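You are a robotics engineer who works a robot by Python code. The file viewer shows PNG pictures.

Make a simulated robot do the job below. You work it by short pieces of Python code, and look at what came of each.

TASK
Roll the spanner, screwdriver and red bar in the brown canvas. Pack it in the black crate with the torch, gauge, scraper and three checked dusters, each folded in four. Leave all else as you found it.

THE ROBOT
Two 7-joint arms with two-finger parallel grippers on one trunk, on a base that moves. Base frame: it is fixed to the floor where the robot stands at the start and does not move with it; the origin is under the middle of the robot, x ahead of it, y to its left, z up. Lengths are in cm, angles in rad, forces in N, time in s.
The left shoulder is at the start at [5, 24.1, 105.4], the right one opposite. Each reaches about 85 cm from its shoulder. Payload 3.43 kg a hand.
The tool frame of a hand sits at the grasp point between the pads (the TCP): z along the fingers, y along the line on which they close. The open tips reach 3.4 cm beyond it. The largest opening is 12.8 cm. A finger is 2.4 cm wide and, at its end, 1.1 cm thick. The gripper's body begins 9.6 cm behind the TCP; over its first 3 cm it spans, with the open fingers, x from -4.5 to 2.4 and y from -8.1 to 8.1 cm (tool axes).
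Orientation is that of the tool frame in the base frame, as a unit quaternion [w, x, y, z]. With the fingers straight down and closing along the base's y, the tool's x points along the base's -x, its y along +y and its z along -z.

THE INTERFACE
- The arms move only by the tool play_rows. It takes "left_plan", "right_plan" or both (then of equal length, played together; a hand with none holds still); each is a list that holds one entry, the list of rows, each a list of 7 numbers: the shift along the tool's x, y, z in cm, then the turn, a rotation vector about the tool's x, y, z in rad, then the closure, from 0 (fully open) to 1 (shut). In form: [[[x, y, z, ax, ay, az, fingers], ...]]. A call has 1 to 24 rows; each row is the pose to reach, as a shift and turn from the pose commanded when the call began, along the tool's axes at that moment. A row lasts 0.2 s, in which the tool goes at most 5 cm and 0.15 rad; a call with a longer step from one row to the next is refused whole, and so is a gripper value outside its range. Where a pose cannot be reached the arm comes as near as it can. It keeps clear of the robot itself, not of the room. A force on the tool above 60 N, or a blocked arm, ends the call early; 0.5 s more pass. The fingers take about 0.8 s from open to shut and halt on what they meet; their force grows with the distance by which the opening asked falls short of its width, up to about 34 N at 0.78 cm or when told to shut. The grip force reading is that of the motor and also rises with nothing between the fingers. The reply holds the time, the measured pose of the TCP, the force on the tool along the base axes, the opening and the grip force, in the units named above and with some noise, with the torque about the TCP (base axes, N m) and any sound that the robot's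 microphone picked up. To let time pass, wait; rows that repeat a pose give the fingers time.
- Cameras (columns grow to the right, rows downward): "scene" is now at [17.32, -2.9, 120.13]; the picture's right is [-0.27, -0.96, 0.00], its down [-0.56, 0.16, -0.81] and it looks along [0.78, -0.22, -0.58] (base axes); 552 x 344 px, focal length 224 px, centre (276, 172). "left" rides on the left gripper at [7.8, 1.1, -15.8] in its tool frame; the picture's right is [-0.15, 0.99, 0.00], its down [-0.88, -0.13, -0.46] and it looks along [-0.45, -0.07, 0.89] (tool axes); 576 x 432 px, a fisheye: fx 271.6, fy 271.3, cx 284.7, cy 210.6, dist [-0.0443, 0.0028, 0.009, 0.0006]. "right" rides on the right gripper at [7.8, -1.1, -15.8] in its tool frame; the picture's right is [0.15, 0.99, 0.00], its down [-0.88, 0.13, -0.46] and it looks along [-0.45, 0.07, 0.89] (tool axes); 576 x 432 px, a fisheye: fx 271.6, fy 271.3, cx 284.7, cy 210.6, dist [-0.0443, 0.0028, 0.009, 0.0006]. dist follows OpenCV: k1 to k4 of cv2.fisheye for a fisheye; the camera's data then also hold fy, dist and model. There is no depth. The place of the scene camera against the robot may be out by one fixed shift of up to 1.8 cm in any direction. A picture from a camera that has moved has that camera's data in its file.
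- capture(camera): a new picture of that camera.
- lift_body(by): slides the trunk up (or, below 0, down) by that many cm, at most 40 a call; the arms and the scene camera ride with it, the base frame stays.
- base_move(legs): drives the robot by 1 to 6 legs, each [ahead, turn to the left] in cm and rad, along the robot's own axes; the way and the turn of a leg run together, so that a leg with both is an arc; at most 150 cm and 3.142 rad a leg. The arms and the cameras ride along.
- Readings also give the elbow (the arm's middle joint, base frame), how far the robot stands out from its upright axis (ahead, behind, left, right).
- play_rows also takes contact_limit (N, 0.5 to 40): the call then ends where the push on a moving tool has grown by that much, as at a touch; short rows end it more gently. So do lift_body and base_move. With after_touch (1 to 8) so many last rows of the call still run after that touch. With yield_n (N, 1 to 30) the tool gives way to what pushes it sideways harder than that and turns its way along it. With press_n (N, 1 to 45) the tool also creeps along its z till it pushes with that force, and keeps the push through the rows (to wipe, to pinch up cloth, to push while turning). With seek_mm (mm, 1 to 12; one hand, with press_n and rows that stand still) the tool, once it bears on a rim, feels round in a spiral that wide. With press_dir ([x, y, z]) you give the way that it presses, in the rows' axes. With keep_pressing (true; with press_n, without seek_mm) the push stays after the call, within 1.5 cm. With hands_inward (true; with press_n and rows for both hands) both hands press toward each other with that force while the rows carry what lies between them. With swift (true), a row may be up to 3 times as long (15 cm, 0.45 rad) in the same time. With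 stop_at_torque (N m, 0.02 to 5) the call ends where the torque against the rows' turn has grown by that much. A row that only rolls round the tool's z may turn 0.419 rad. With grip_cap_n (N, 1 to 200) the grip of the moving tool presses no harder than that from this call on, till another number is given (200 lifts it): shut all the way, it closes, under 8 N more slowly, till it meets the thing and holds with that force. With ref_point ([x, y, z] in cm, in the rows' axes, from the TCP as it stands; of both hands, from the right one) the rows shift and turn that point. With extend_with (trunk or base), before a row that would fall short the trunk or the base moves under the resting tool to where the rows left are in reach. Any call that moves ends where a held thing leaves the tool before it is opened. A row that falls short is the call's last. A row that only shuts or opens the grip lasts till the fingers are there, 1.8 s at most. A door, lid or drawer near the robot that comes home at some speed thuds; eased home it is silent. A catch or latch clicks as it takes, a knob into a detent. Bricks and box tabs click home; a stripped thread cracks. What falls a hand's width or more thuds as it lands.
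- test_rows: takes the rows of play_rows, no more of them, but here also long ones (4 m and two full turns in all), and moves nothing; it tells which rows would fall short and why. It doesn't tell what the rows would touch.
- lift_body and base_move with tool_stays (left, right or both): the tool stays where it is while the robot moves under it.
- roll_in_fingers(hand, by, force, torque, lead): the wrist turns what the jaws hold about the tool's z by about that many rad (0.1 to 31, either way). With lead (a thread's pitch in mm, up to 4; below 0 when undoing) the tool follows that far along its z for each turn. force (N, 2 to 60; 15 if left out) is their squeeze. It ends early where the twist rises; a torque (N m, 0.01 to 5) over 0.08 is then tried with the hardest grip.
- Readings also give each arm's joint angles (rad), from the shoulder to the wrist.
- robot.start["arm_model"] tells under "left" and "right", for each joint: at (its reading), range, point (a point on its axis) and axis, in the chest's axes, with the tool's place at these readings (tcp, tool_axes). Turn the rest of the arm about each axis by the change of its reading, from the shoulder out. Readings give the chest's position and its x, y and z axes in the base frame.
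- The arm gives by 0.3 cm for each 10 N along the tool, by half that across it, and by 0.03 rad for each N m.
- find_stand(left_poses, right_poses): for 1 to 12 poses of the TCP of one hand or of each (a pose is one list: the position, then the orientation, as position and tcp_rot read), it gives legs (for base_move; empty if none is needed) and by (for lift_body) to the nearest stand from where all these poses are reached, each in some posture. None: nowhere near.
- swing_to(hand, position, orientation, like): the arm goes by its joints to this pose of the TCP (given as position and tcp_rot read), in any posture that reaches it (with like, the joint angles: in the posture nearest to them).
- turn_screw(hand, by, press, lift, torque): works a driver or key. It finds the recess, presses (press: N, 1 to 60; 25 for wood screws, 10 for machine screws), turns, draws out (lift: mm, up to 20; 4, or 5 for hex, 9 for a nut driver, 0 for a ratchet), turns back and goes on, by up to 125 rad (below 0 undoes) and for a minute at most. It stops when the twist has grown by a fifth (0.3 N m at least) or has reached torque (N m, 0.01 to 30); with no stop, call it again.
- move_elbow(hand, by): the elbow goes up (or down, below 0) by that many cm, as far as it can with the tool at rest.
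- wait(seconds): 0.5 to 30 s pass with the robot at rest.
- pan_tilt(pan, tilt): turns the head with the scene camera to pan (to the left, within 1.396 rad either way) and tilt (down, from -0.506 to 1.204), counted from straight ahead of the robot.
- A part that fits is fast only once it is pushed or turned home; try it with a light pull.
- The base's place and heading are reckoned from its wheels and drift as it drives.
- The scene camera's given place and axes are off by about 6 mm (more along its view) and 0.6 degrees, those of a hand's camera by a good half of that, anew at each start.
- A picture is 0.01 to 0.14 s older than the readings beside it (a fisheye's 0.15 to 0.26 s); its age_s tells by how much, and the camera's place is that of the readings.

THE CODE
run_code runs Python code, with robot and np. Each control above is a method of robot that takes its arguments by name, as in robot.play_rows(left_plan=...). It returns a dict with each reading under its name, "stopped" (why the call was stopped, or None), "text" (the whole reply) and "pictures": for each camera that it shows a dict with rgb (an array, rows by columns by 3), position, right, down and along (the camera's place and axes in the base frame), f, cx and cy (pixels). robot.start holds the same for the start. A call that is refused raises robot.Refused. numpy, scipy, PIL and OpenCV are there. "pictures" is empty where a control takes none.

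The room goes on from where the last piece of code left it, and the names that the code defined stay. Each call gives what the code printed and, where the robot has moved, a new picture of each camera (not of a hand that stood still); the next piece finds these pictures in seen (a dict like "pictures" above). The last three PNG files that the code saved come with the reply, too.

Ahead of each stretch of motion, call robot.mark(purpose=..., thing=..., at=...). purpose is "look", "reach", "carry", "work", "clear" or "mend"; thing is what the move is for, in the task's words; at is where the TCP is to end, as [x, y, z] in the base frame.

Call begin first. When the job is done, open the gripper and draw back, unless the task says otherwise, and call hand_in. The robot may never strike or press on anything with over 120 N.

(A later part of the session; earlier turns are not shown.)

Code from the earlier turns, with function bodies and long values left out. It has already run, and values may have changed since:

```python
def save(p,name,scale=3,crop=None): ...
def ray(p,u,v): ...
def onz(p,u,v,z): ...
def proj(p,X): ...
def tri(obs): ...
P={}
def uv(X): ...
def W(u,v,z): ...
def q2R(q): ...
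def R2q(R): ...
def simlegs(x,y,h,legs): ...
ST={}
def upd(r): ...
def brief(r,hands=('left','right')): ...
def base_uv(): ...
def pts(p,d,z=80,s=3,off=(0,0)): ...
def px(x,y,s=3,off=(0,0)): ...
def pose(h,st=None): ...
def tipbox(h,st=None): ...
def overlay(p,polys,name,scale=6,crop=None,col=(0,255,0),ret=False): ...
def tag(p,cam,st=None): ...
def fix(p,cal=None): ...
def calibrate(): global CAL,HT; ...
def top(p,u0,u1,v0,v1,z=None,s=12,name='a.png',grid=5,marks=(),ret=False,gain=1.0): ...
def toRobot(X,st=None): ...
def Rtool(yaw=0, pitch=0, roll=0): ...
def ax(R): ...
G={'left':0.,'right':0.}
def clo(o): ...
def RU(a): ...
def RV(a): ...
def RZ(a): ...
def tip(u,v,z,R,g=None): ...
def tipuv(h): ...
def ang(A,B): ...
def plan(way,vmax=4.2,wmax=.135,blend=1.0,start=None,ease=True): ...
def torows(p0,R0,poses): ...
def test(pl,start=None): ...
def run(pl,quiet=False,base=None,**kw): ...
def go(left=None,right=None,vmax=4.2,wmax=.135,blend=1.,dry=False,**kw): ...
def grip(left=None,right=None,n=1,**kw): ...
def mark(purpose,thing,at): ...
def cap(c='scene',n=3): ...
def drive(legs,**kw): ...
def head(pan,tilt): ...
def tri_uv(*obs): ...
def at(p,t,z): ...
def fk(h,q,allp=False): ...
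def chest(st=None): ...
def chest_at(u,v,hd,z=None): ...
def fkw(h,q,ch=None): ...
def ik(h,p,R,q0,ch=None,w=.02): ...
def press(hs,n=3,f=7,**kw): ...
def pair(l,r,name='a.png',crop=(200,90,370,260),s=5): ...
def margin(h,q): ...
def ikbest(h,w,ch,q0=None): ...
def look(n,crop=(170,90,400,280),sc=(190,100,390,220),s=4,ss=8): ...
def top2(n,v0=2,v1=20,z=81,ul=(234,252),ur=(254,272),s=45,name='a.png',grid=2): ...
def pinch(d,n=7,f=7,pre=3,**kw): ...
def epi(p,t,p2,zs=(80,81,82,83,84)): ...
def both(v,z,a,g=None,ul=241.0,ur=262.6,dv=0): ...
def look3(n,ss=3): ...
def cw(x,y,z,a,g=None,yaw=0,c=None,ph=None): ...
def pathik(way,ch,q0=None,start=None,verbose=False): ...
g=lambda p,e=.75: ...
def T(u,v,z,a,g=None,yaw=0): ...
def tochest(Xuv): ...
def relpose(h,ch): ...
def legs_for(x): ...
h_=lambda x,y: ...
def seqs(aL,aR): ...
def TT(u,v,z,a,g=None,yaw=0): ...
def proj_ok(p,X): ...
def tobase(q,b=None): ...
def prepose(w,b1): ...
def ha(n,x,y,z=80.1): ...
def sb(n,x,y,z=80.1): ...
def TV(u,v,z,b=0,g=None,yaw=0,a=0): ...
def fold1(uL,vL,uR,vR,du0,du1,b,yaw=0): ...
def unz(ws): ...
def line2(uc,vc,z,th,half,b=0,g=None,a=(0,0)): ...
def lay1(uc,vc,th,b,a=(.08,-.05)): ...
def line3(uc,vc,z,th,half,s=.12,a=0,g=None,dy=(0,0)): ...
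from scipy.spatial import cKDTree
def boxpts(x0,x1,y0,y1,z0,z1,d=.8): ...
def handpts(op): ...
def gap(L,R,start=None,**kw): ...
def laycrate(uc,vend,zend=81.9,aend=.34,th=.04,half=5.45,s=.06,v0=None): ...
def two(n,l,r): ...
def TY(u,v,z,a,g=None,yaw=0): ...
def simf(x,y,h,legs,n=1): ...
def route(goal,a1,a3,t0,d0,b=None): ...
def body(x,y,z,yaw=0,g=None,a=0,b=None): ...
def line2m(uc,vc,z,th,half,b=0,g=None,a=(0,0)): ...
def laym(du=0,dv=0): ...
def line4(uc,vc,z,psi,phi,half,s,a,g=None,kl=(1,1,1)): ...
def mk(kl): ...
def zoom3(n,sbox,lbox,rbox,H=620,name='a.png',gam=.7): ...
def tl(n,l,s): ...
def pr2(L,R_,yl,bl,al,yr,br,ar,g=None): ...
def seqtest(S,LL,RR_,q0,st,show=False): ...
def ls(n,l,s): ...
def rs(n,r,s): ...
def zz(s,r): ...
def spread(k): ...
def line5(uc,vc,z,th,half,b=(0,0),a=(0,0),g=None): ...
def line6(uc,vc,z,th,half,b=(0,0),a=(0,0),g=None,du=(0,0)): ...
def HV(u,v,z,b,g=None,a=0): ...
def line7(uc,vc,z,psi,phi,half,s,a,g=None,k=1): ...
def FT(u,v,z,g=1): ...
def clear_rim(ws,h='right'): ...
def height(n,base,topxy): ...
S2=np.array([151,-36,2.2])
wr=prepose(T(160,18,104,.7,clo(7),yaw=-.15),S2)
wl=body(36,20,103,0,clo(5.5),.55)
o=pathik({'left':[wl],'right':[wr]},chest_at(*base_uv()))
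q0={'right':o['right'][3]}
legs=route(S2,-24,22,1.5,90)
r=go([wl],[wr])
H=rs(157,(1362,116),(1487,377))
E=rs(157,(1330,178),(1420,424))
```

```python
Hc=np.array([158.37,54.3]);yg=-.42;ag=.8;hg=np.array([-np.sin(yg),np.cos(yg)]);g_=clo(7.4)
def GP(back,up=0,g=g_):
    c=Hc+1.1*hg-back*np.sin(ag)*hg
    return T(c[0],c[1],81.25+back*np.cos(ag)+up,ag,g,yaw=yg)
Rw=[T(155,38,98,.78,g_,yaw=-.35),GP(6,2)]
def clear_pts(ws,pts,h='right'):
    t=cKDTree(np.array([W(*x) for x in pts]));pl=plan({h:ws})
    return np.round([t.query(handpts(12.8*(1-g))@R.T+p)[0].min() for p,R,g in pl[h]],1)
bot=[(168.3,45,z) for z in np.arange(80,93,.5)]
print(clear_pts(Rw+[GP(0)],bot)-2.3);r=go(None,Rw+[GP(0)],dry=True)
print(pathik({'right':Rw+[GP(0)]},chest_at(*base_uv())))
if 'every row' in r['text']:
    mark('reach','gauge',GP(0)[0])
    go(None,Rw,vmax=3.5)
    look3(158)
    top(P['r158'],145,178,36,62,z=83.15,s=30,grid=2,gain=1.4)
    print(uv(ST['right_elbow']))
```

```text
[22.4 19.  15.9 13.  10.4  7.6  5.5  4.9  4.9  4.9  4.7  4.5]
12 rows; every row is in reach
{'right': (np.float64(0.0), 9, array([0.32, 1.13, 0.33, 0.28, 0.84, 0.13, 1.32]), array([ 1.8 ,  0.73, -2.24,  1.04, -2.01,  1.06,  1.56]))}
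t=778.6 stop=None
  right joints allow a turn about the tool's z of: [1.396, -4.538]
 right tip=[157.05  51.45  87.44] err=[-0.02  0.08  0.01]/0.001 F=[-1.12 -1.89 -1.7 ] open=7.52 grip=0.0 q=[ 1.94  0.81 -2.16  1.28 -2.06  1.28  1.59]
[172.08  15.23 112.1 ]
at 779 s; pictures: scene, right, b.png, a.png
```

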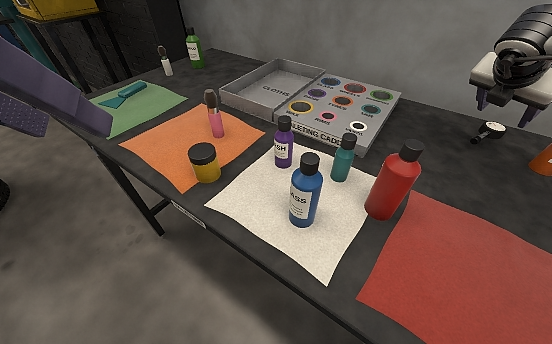

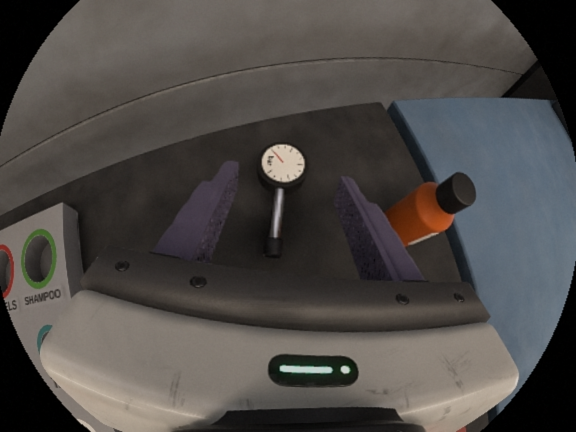

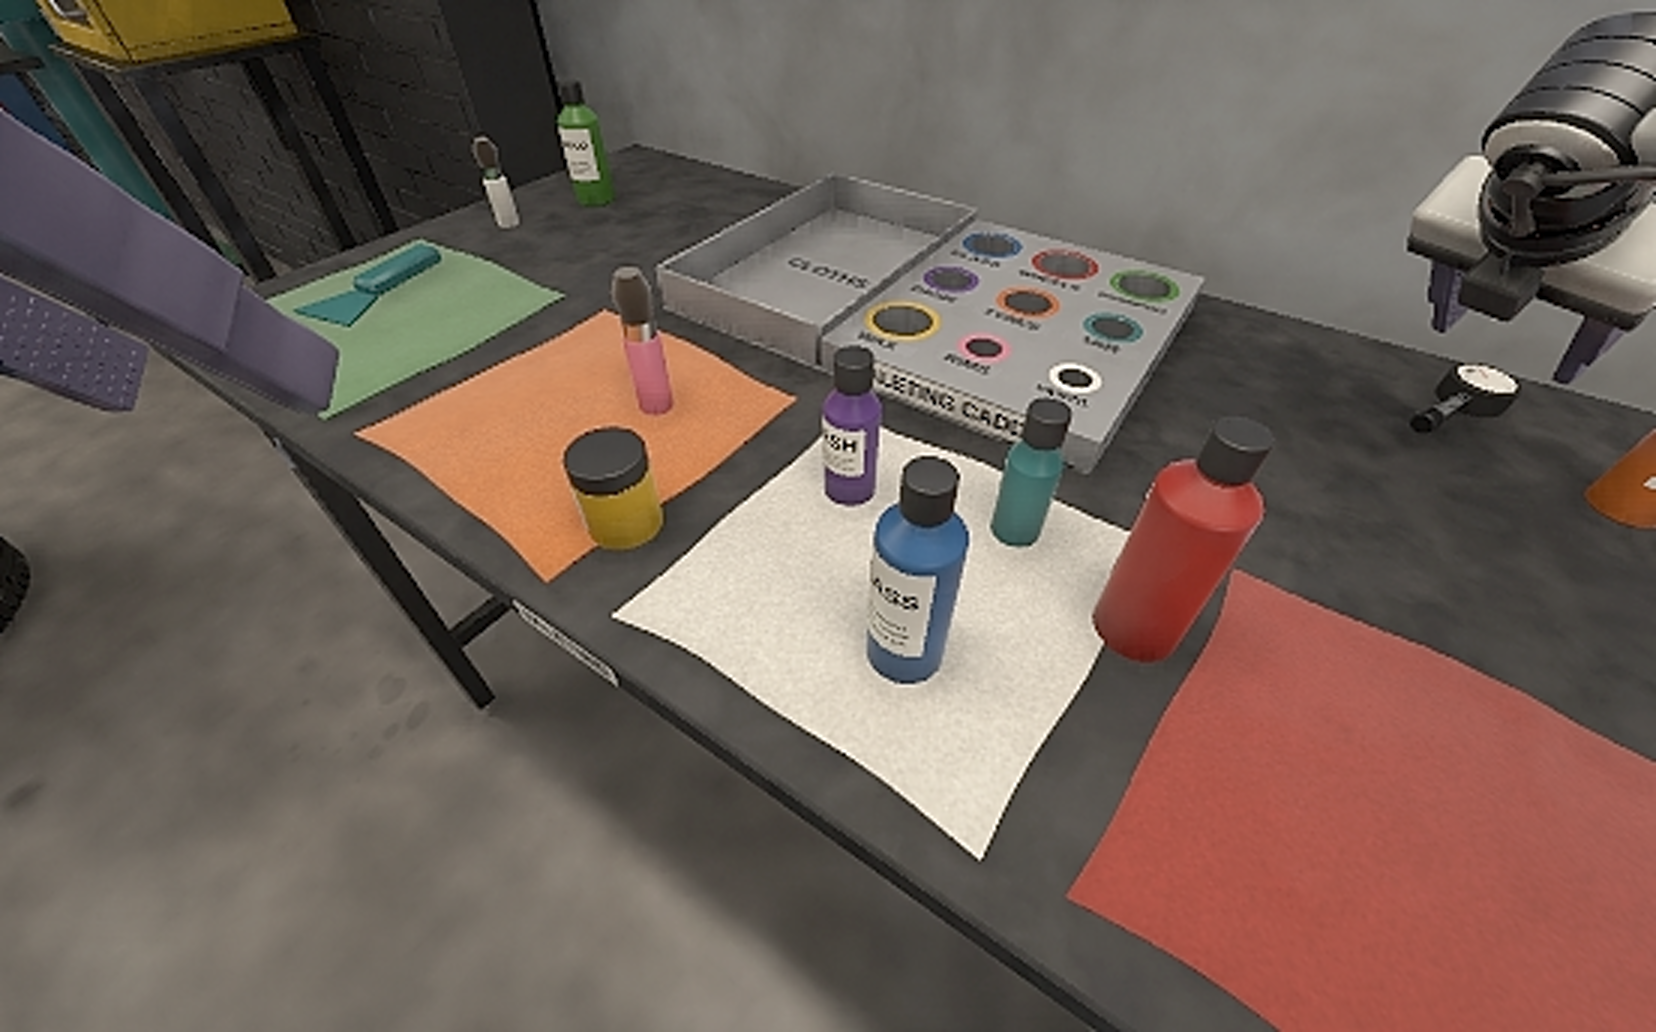

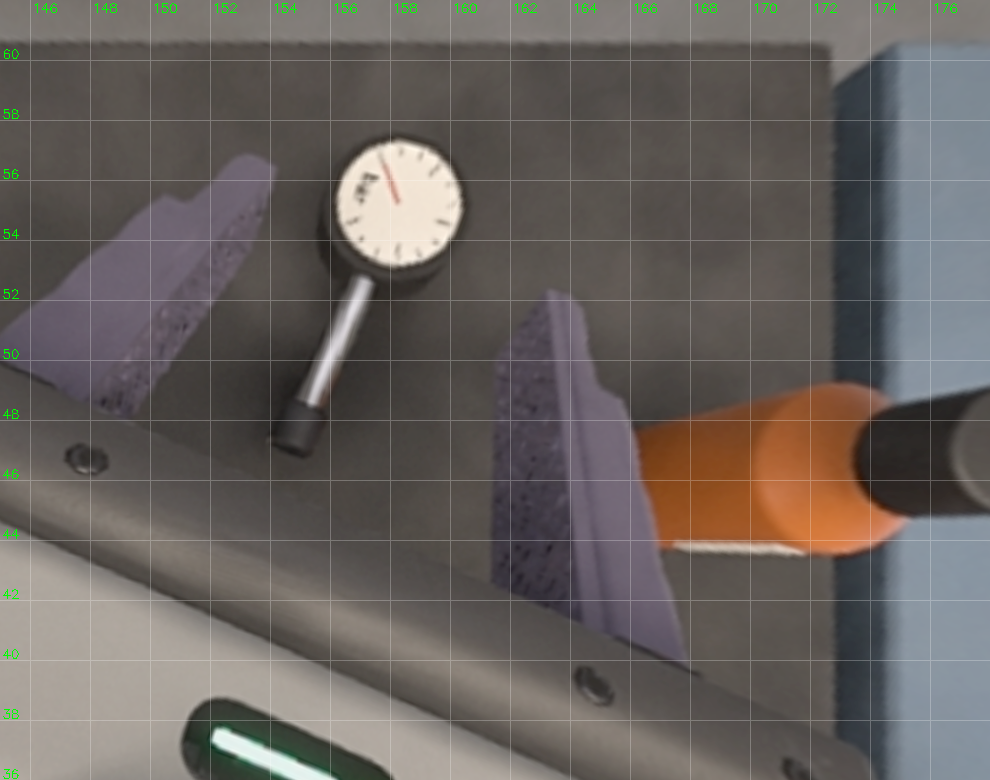

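```python
X,e=tri_uv((P['r157'],(40+(1362-950)/1.9,116/1.9)),(P['r158'],(283,162.3)),(P['s158'],px(1487,377,3,(0,0))));print(X,e)
X2,e=tri_uv((P['r157'],(40+(1362-950)/1.9,116/1.9)),(P['r158'],(283,162.3)));print(X2,e)
Hc=at(P['r158'],(283,162.3),min(X2[2],83.1))[:2];print(Hc)
r=go(None,[GP(2,.6),GP(0)],vmax=1.3,contact_limit=8)
if not r['stopped']:
    mark('work','gauge',GP(0)[0])
    grip(right=1,grip_cap_n=22)
look3(159)
```

```text
[158.49  55.23  82.57] [0.28 0.2  0.19]
[158.51  55.71  81.83] [0.15 0.15]
[158.65  55.8 ]
t=782.4 stop=None
  right joints allow a turn about the tool's z of: [1.571, -4.538]
 right tip=[159.1   56.83  81.29] err=[-0.    0.03  0.04]/0.001 F=[-0.12 -0.26  2.3 ] open=7.52 grip=0.1 q=[ 1.74  0.74 -2.14  0.96 -2.03  1.07  1.49]
t=783.7 stop=None
  left_mean force: [0.13, -0.83, 1.25]
  right_mean force: [0.31, -0.38, 1.23]
  right joints allow a turn about the tool's z of: [1.571, -4.538]
 right tip=[159.14  56.82  81.3 ] err=[ 0.05 -0.01  0.  ]/0.004 F=[0.47 0.17 0.4 ] open=4.96 grip=16.4 q=[ 1.74  0.74 -2.14  0.96 -2.04  1.07  1.49]
at 784 s; pictures: scene, right, b.png, a.png
```

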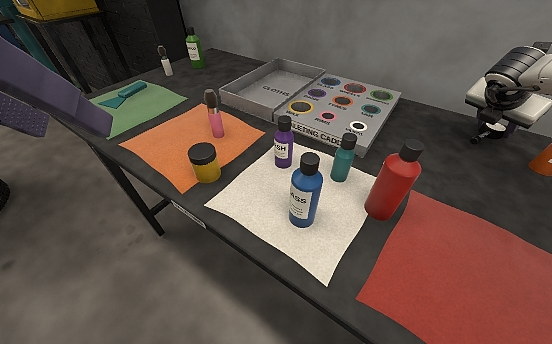

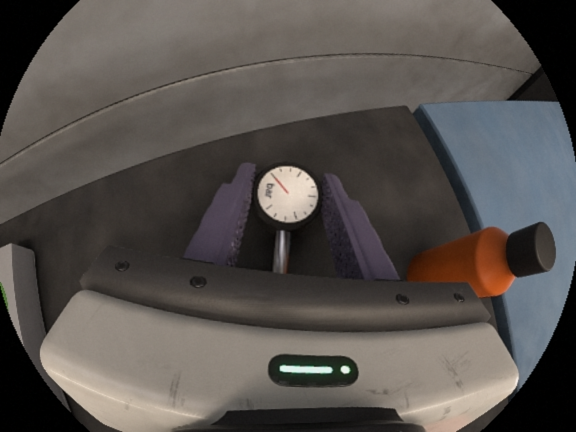

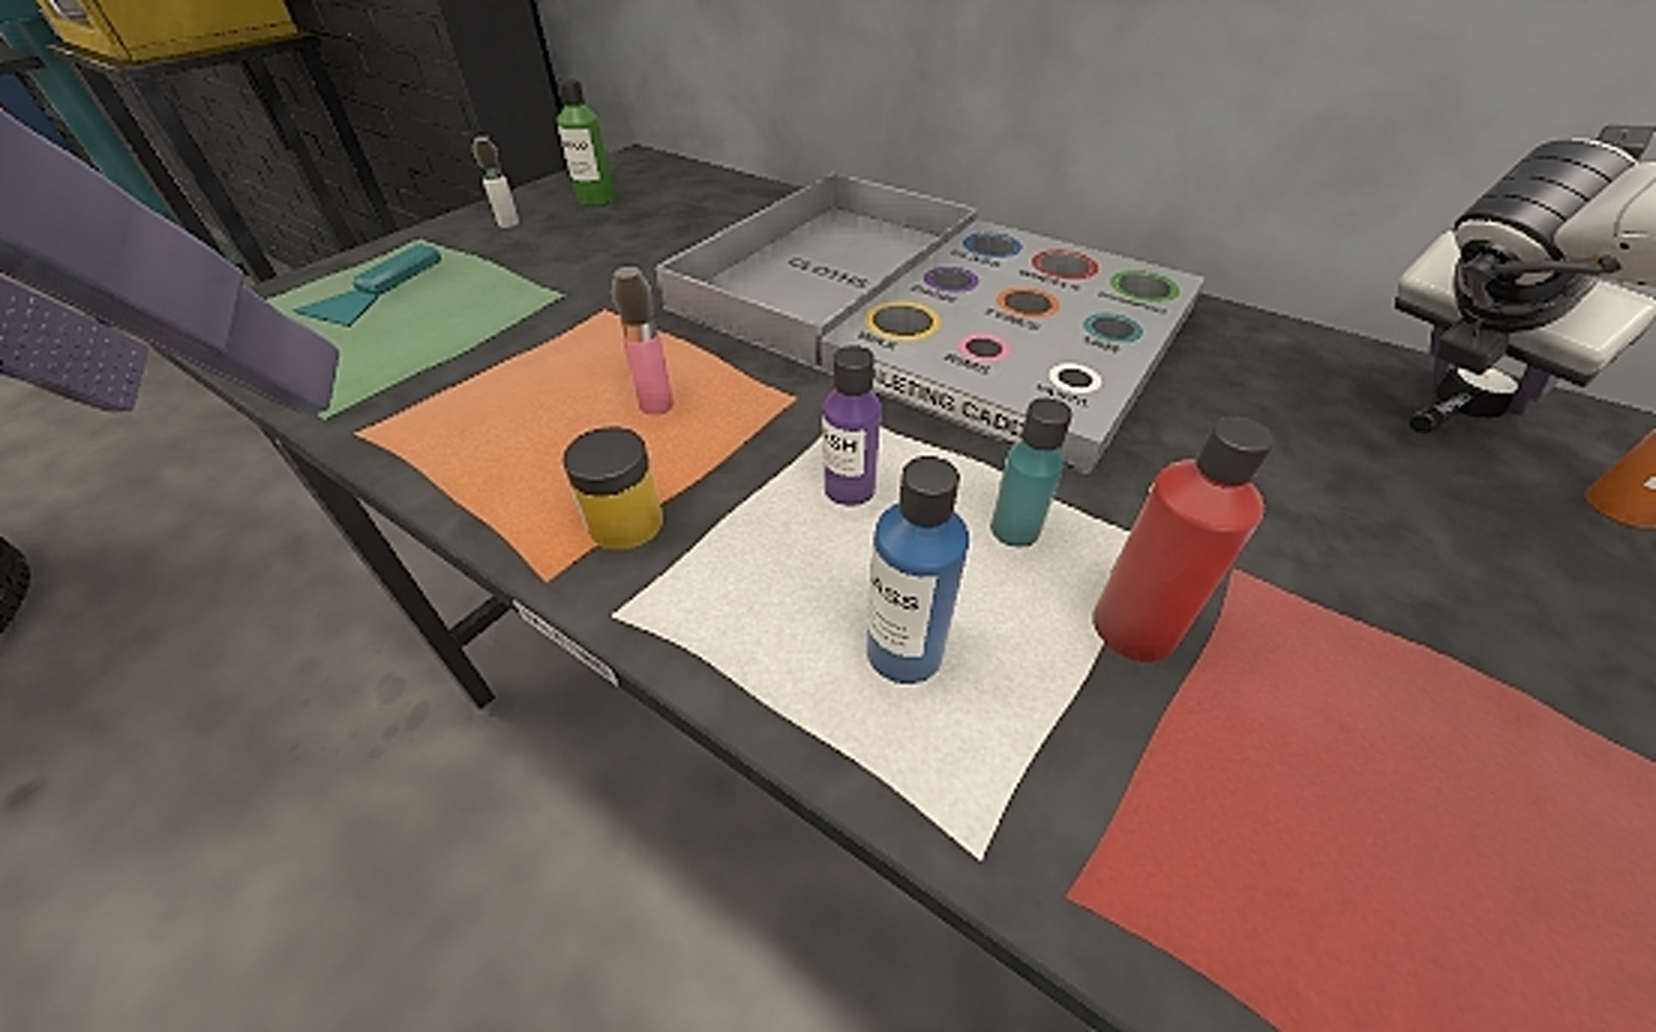

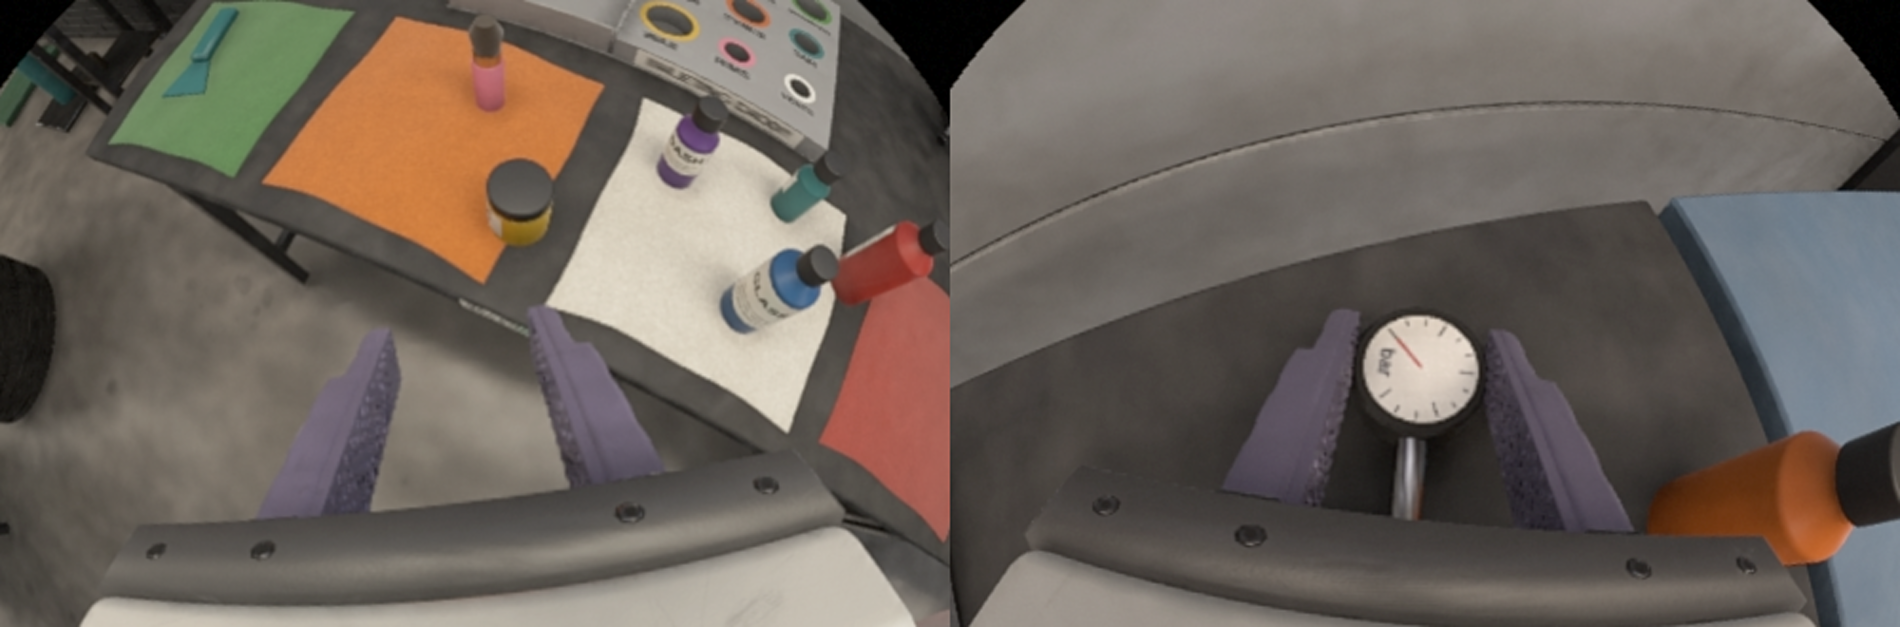

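```python
look3(160)
print(base_uv(),tipuv('left'),tipuv('right'),ST['right_opening'],ST['right_grasp_force'],G, ST['chest position'])
print(Hc,hg,ag,yg,g_)
```

```text
[149.15 -32.35   2.16] [112.23 -13.58 102.91] [159.14  56.82  81.3 ] 4.96 16.4 {'left': 0.5703125, 'right': 1} [129.33, -80.99, 105.03]
[158.65  55.8 ] [0.41 0.91] 0.8 -0.42 0.421875
at 784 s; pictures: b.png, a.png
```

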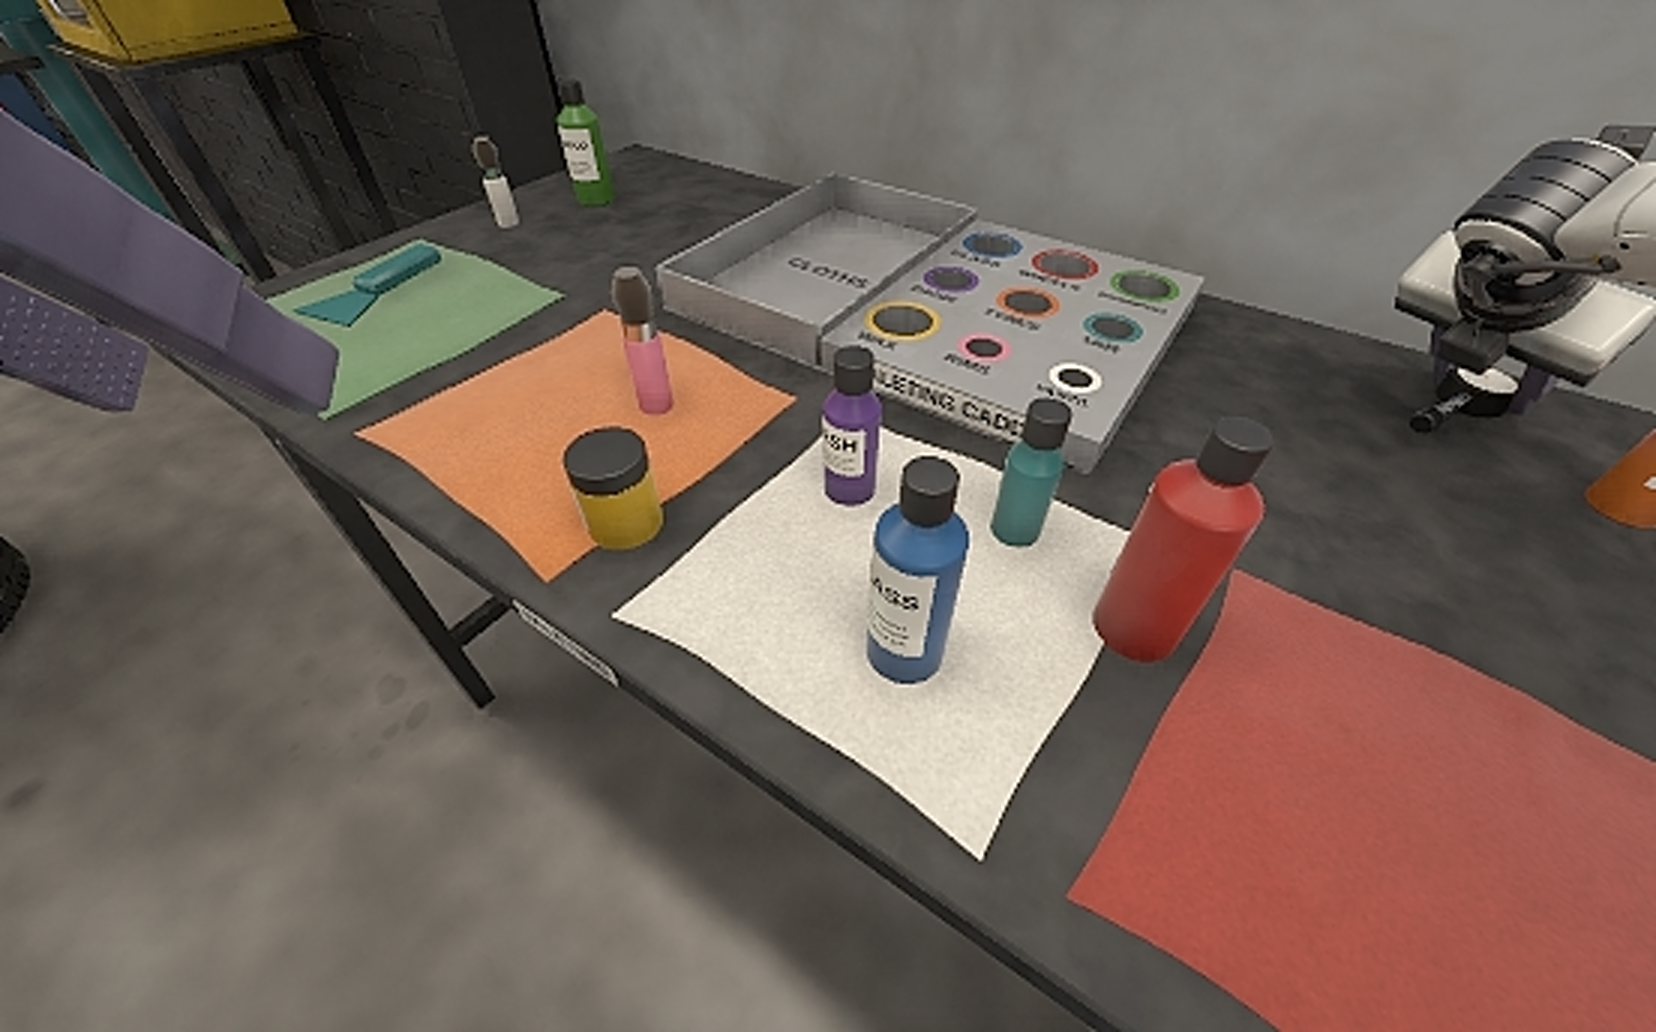

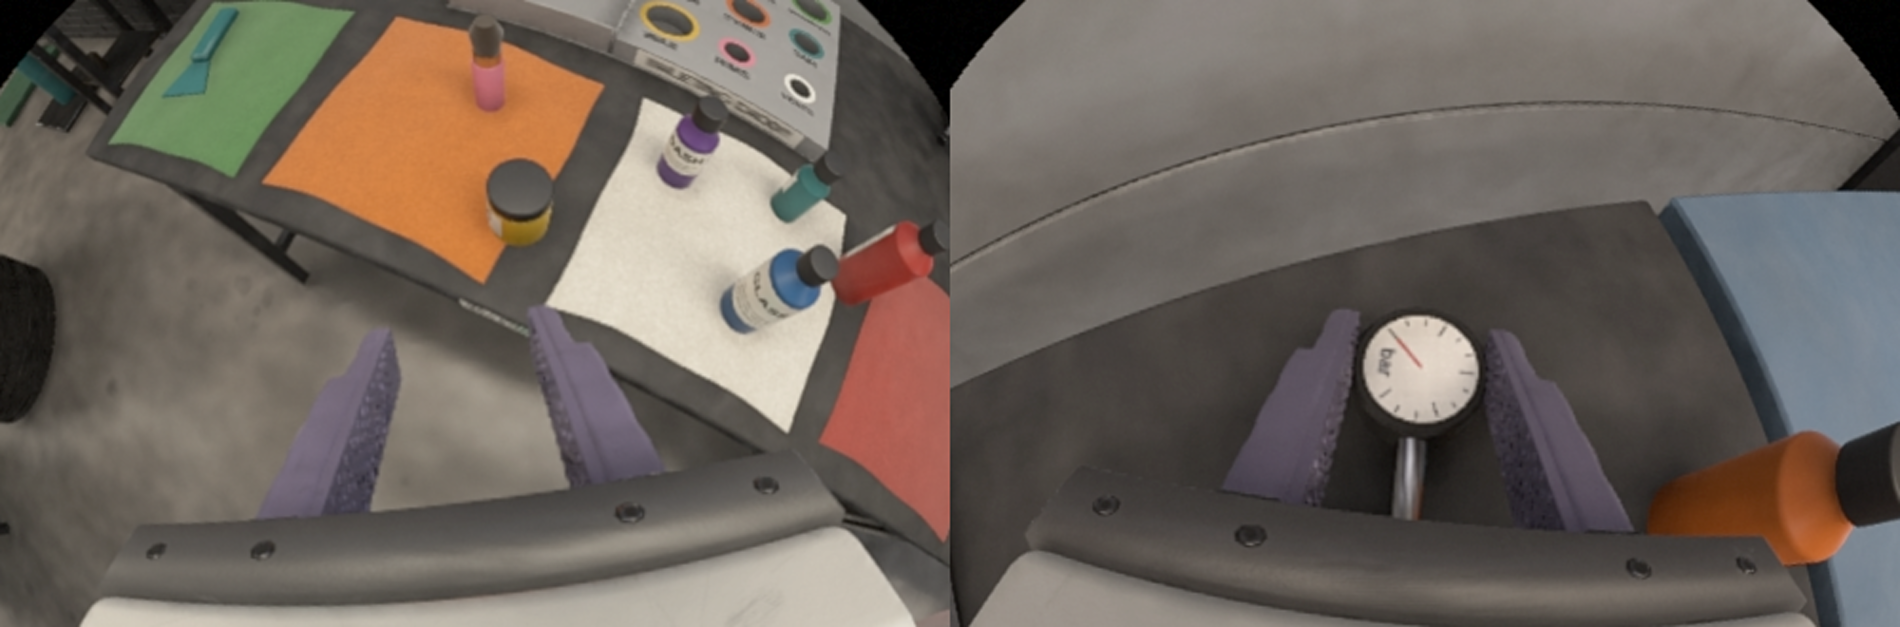

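```python
ws=[GP(1.5,2,1),GP(9,8,1),T(158,30,103,.8,1,yaw=-.25),body(40,-25,105,0,1,.7)]
ob=[(168.3+3*np.cos(t),45+3*np.sin(t),z) for t in np.linspace(0,6.28,16) for z in np.arange(80,89,1)]+[(168.3+1.4*np.cos(t),45+1.4*np.sin(t),z) for t in np.linspace(0,6.28,10) for z in np.arange(88,93,1)]
rb=[(141+3*np.cos(t),13+3*np.sin(t),z) for t in np.linspace(0,6.28,16) for z in np.arange(80,98,1)]
print(clear_pts(ws,ob),clear_pts(ws,rb))
print(go(right=ws,dry=True))
print(uv(ws[-1][0]))
```

```text
[ 5.9  8.1  9.5 10.5 10.3 10.7 12.3 14.7 17.5 20.3 22.8 25.4 28.  30.7 33.5 35.7 36.5] [18.9 18.4 18.7 19.4 19.  18.  17.3 16.3 15.7 15.1 14.8 14.  12.2 10.2  8.7  8.1  7.9]
17 rows; every row is in reach
{'stopped': None, 'text': 'every row is in reach', 'every row is in reach': '', 'pictures': {}}
[148.88  12.97 107.6 ]
at 784 s; pictures: scene
```

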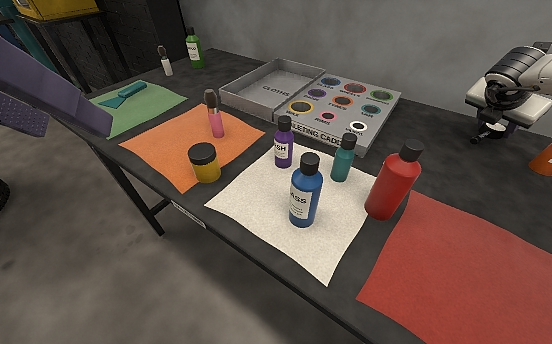

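```python
print(tipuv('right'),ST['right_opening'],ST['time'] if 'time' in ST else None)
if tipuv('right')[2]<83:
    mark('carry','gauge',ws[-1][0])
    go(right=ws,vmax=[2.2,3.6,4.2,4.2])
look3(161)
```

```text
[159.14  56.82  81.3 ] 4.96 None
t=788.0 stop=None
  right joints allow a turn about the tool's z of: [1.745, -4.189]
 right tip=[147.59  14.75 104.93] err=[-0.07 -0.06 -0.08]/0.004 F=[-0.68 -0.78  0.8 ] open=4.96 grip=20.4 q=[ 2.6   1.17 -1.74  2.37 -1.4   1.58  1.19]
at 788 s; pictures: scene, right, b.png, a.png
```

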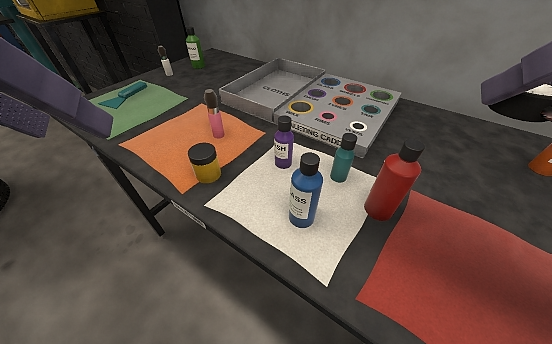

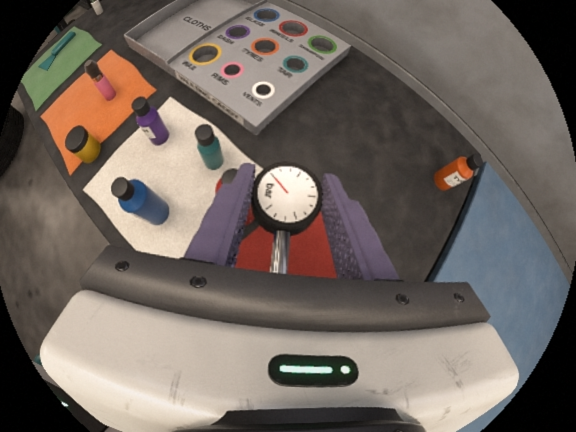

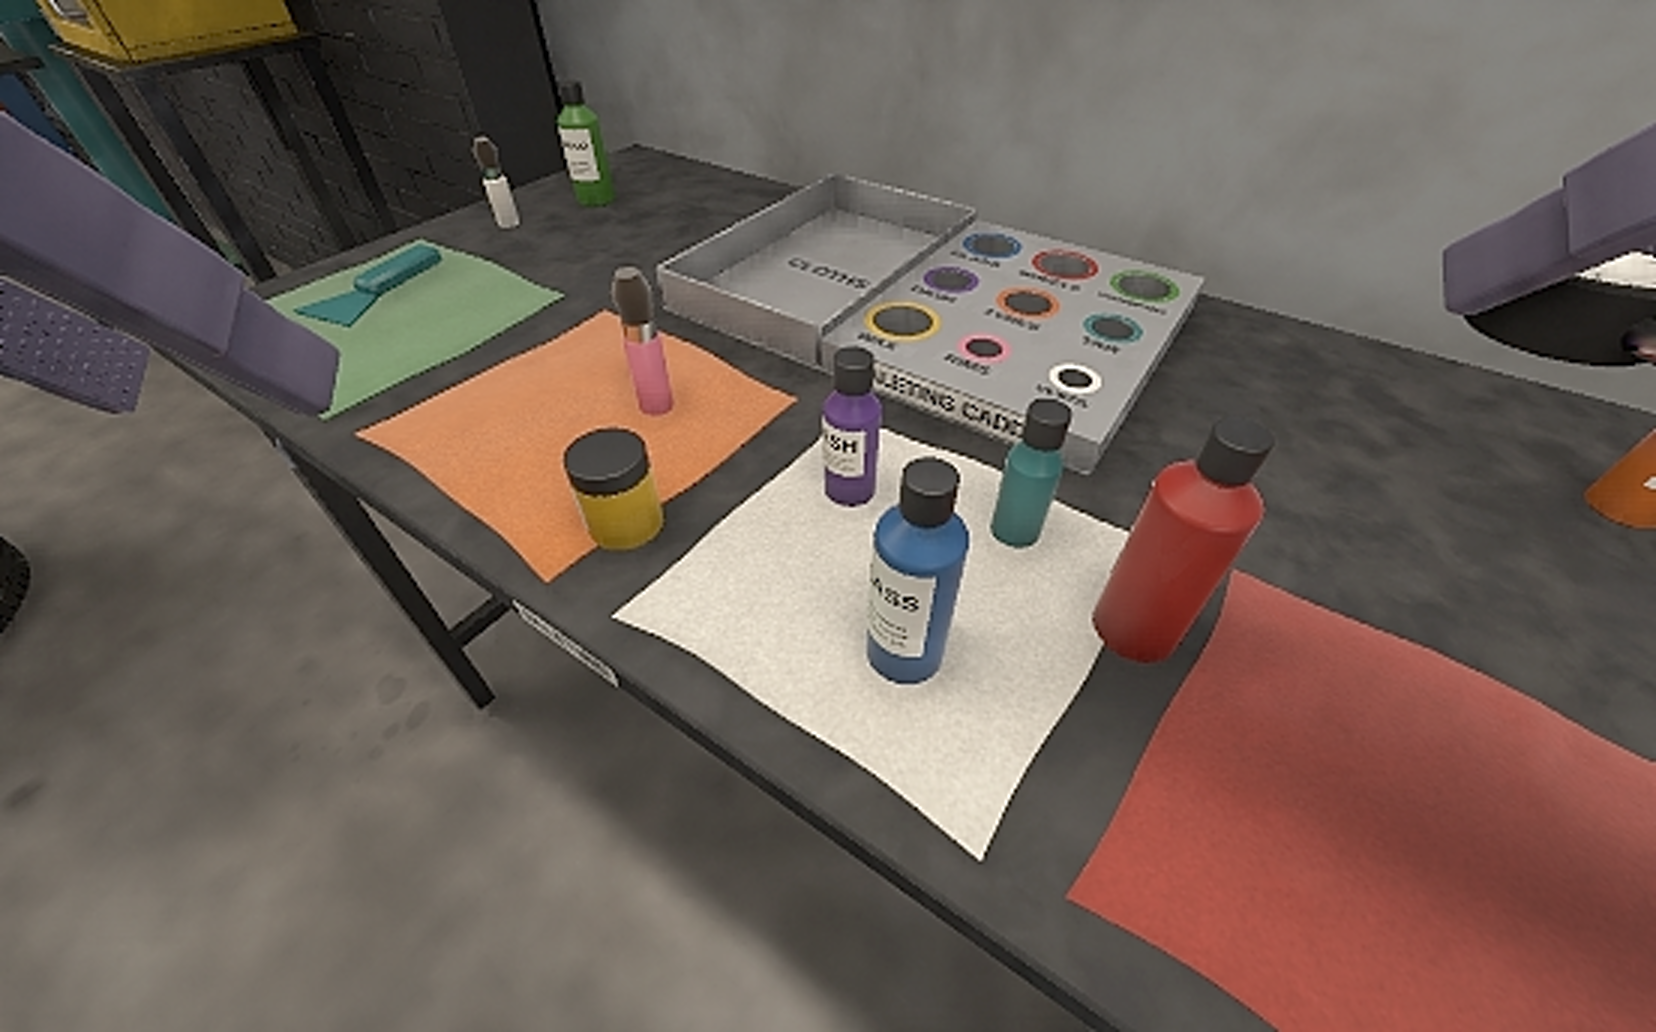

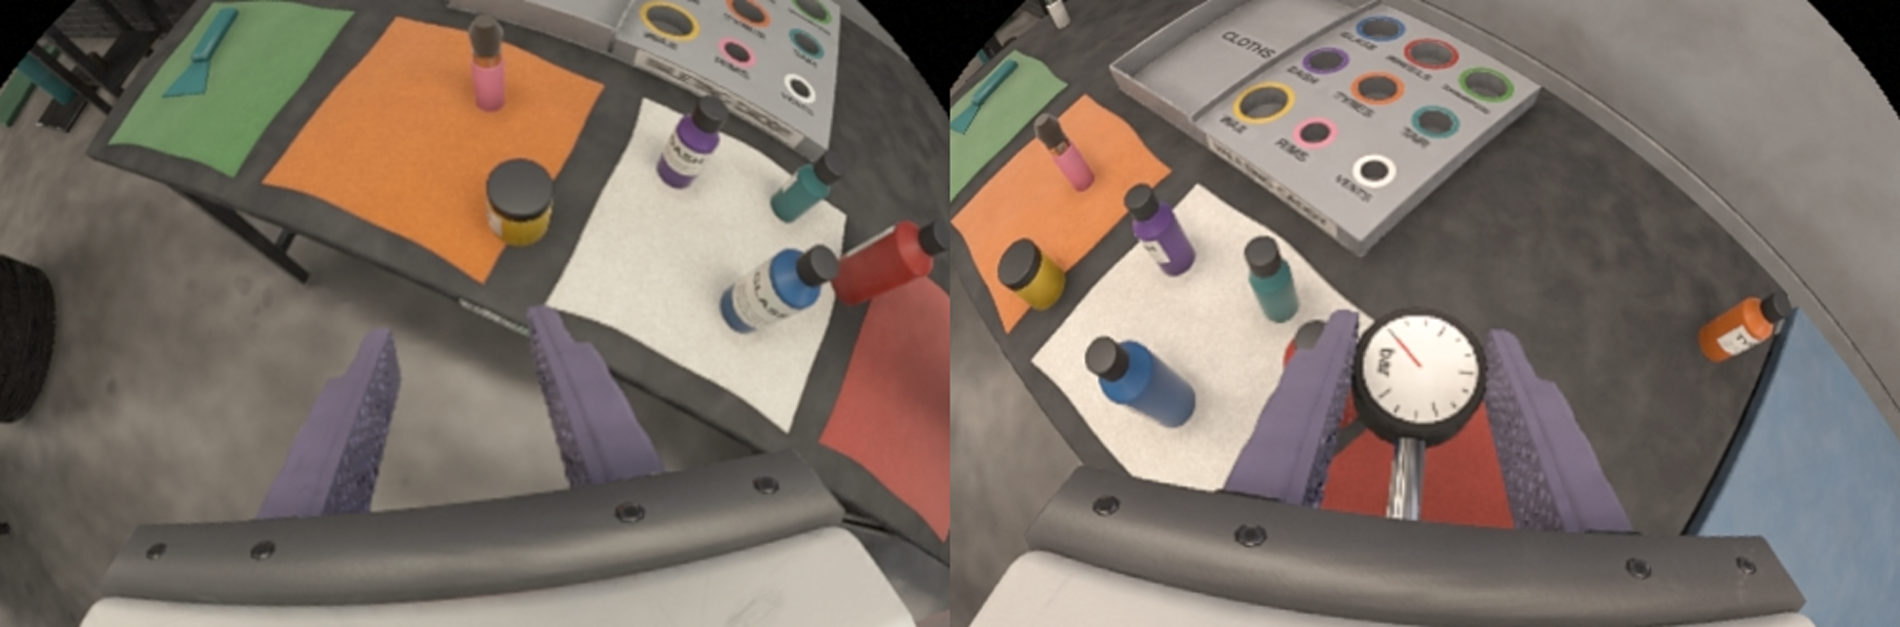

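```python
print({k:uv(np.array(v)) for k,v in ST.items() if 'elbow' in k})
goal=np.array([100,-37,2.15])
for a1,a3 in((0,0),(-6,8),(-8,14),(0,10)):
    legs=route(goal,a1,a3,1.1,45)
sy=np.arctan2(60.7-58.2,18.6-10);print(sy)
ch=chest_at(*goal)
pre=T(60.5,10,92,.55,G['left'],yaw=sy);gr=T(59.6,13.8,80.8,.55,G['left'],yaw=sy)
st=body(36,20,103,0,G['left'],.55,b=goal)
print(pathik({'left':[pre,gr]},ch,start={'left':st[:2]}))
```

```text
{'left_elbow': array([100.34, -47.51, 120.9 ]), 'right_elbow': array([185.15,   7.3 , 116.7 ])}
[[0.0, 1.07], [49.37, 0.0], [0.0, -1.09]] chest corner v max -11.4 u range 100.0 149.0
[[-6.0, 1.1], [47.77, 0.0], [8.0, -1.11]] chest corner v max -12.5 u range 100.0 154.0
[[-8.0, 1.14], [44.54, 0.0], [14.0, -1.15]] chest corner v max -13.0 u range 100.0 156.0
[[0.0, 1.18], [41.3, 0.0], [10.0, -1.19]] chest corner v max -11.5 u range 100.0 149.0
0.28290085352808536
{'left': (np.float64(0.0), 6, array([0.4 , 0.76, 0.57, 0.19, 1.13, 0.49, 1.68]), array([ 1.83,  0.36, -2.  ,  1.45, -1.73,  0.89,  0.92]))}
at 788 s; pictures: none, as the robot has not moved
```

```python
legs=route(goal,-4,10,1.1,45)
mark('reach','scraper',W(59.6,13.8,83))
drive(legs)
look3(162)
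```

```text
[[-4.0, 1.14], [44.52, 0.0], [10.0, -1.15]] chest corner v max -12.2 u range 100.0 153.0
t=796.5 stop=None
base [101.06 -35.19   2.13] [41.0, 28.0, 55.0, 58.0]
at 797 s; pictures: scene, right, left, b.png, a.png
```

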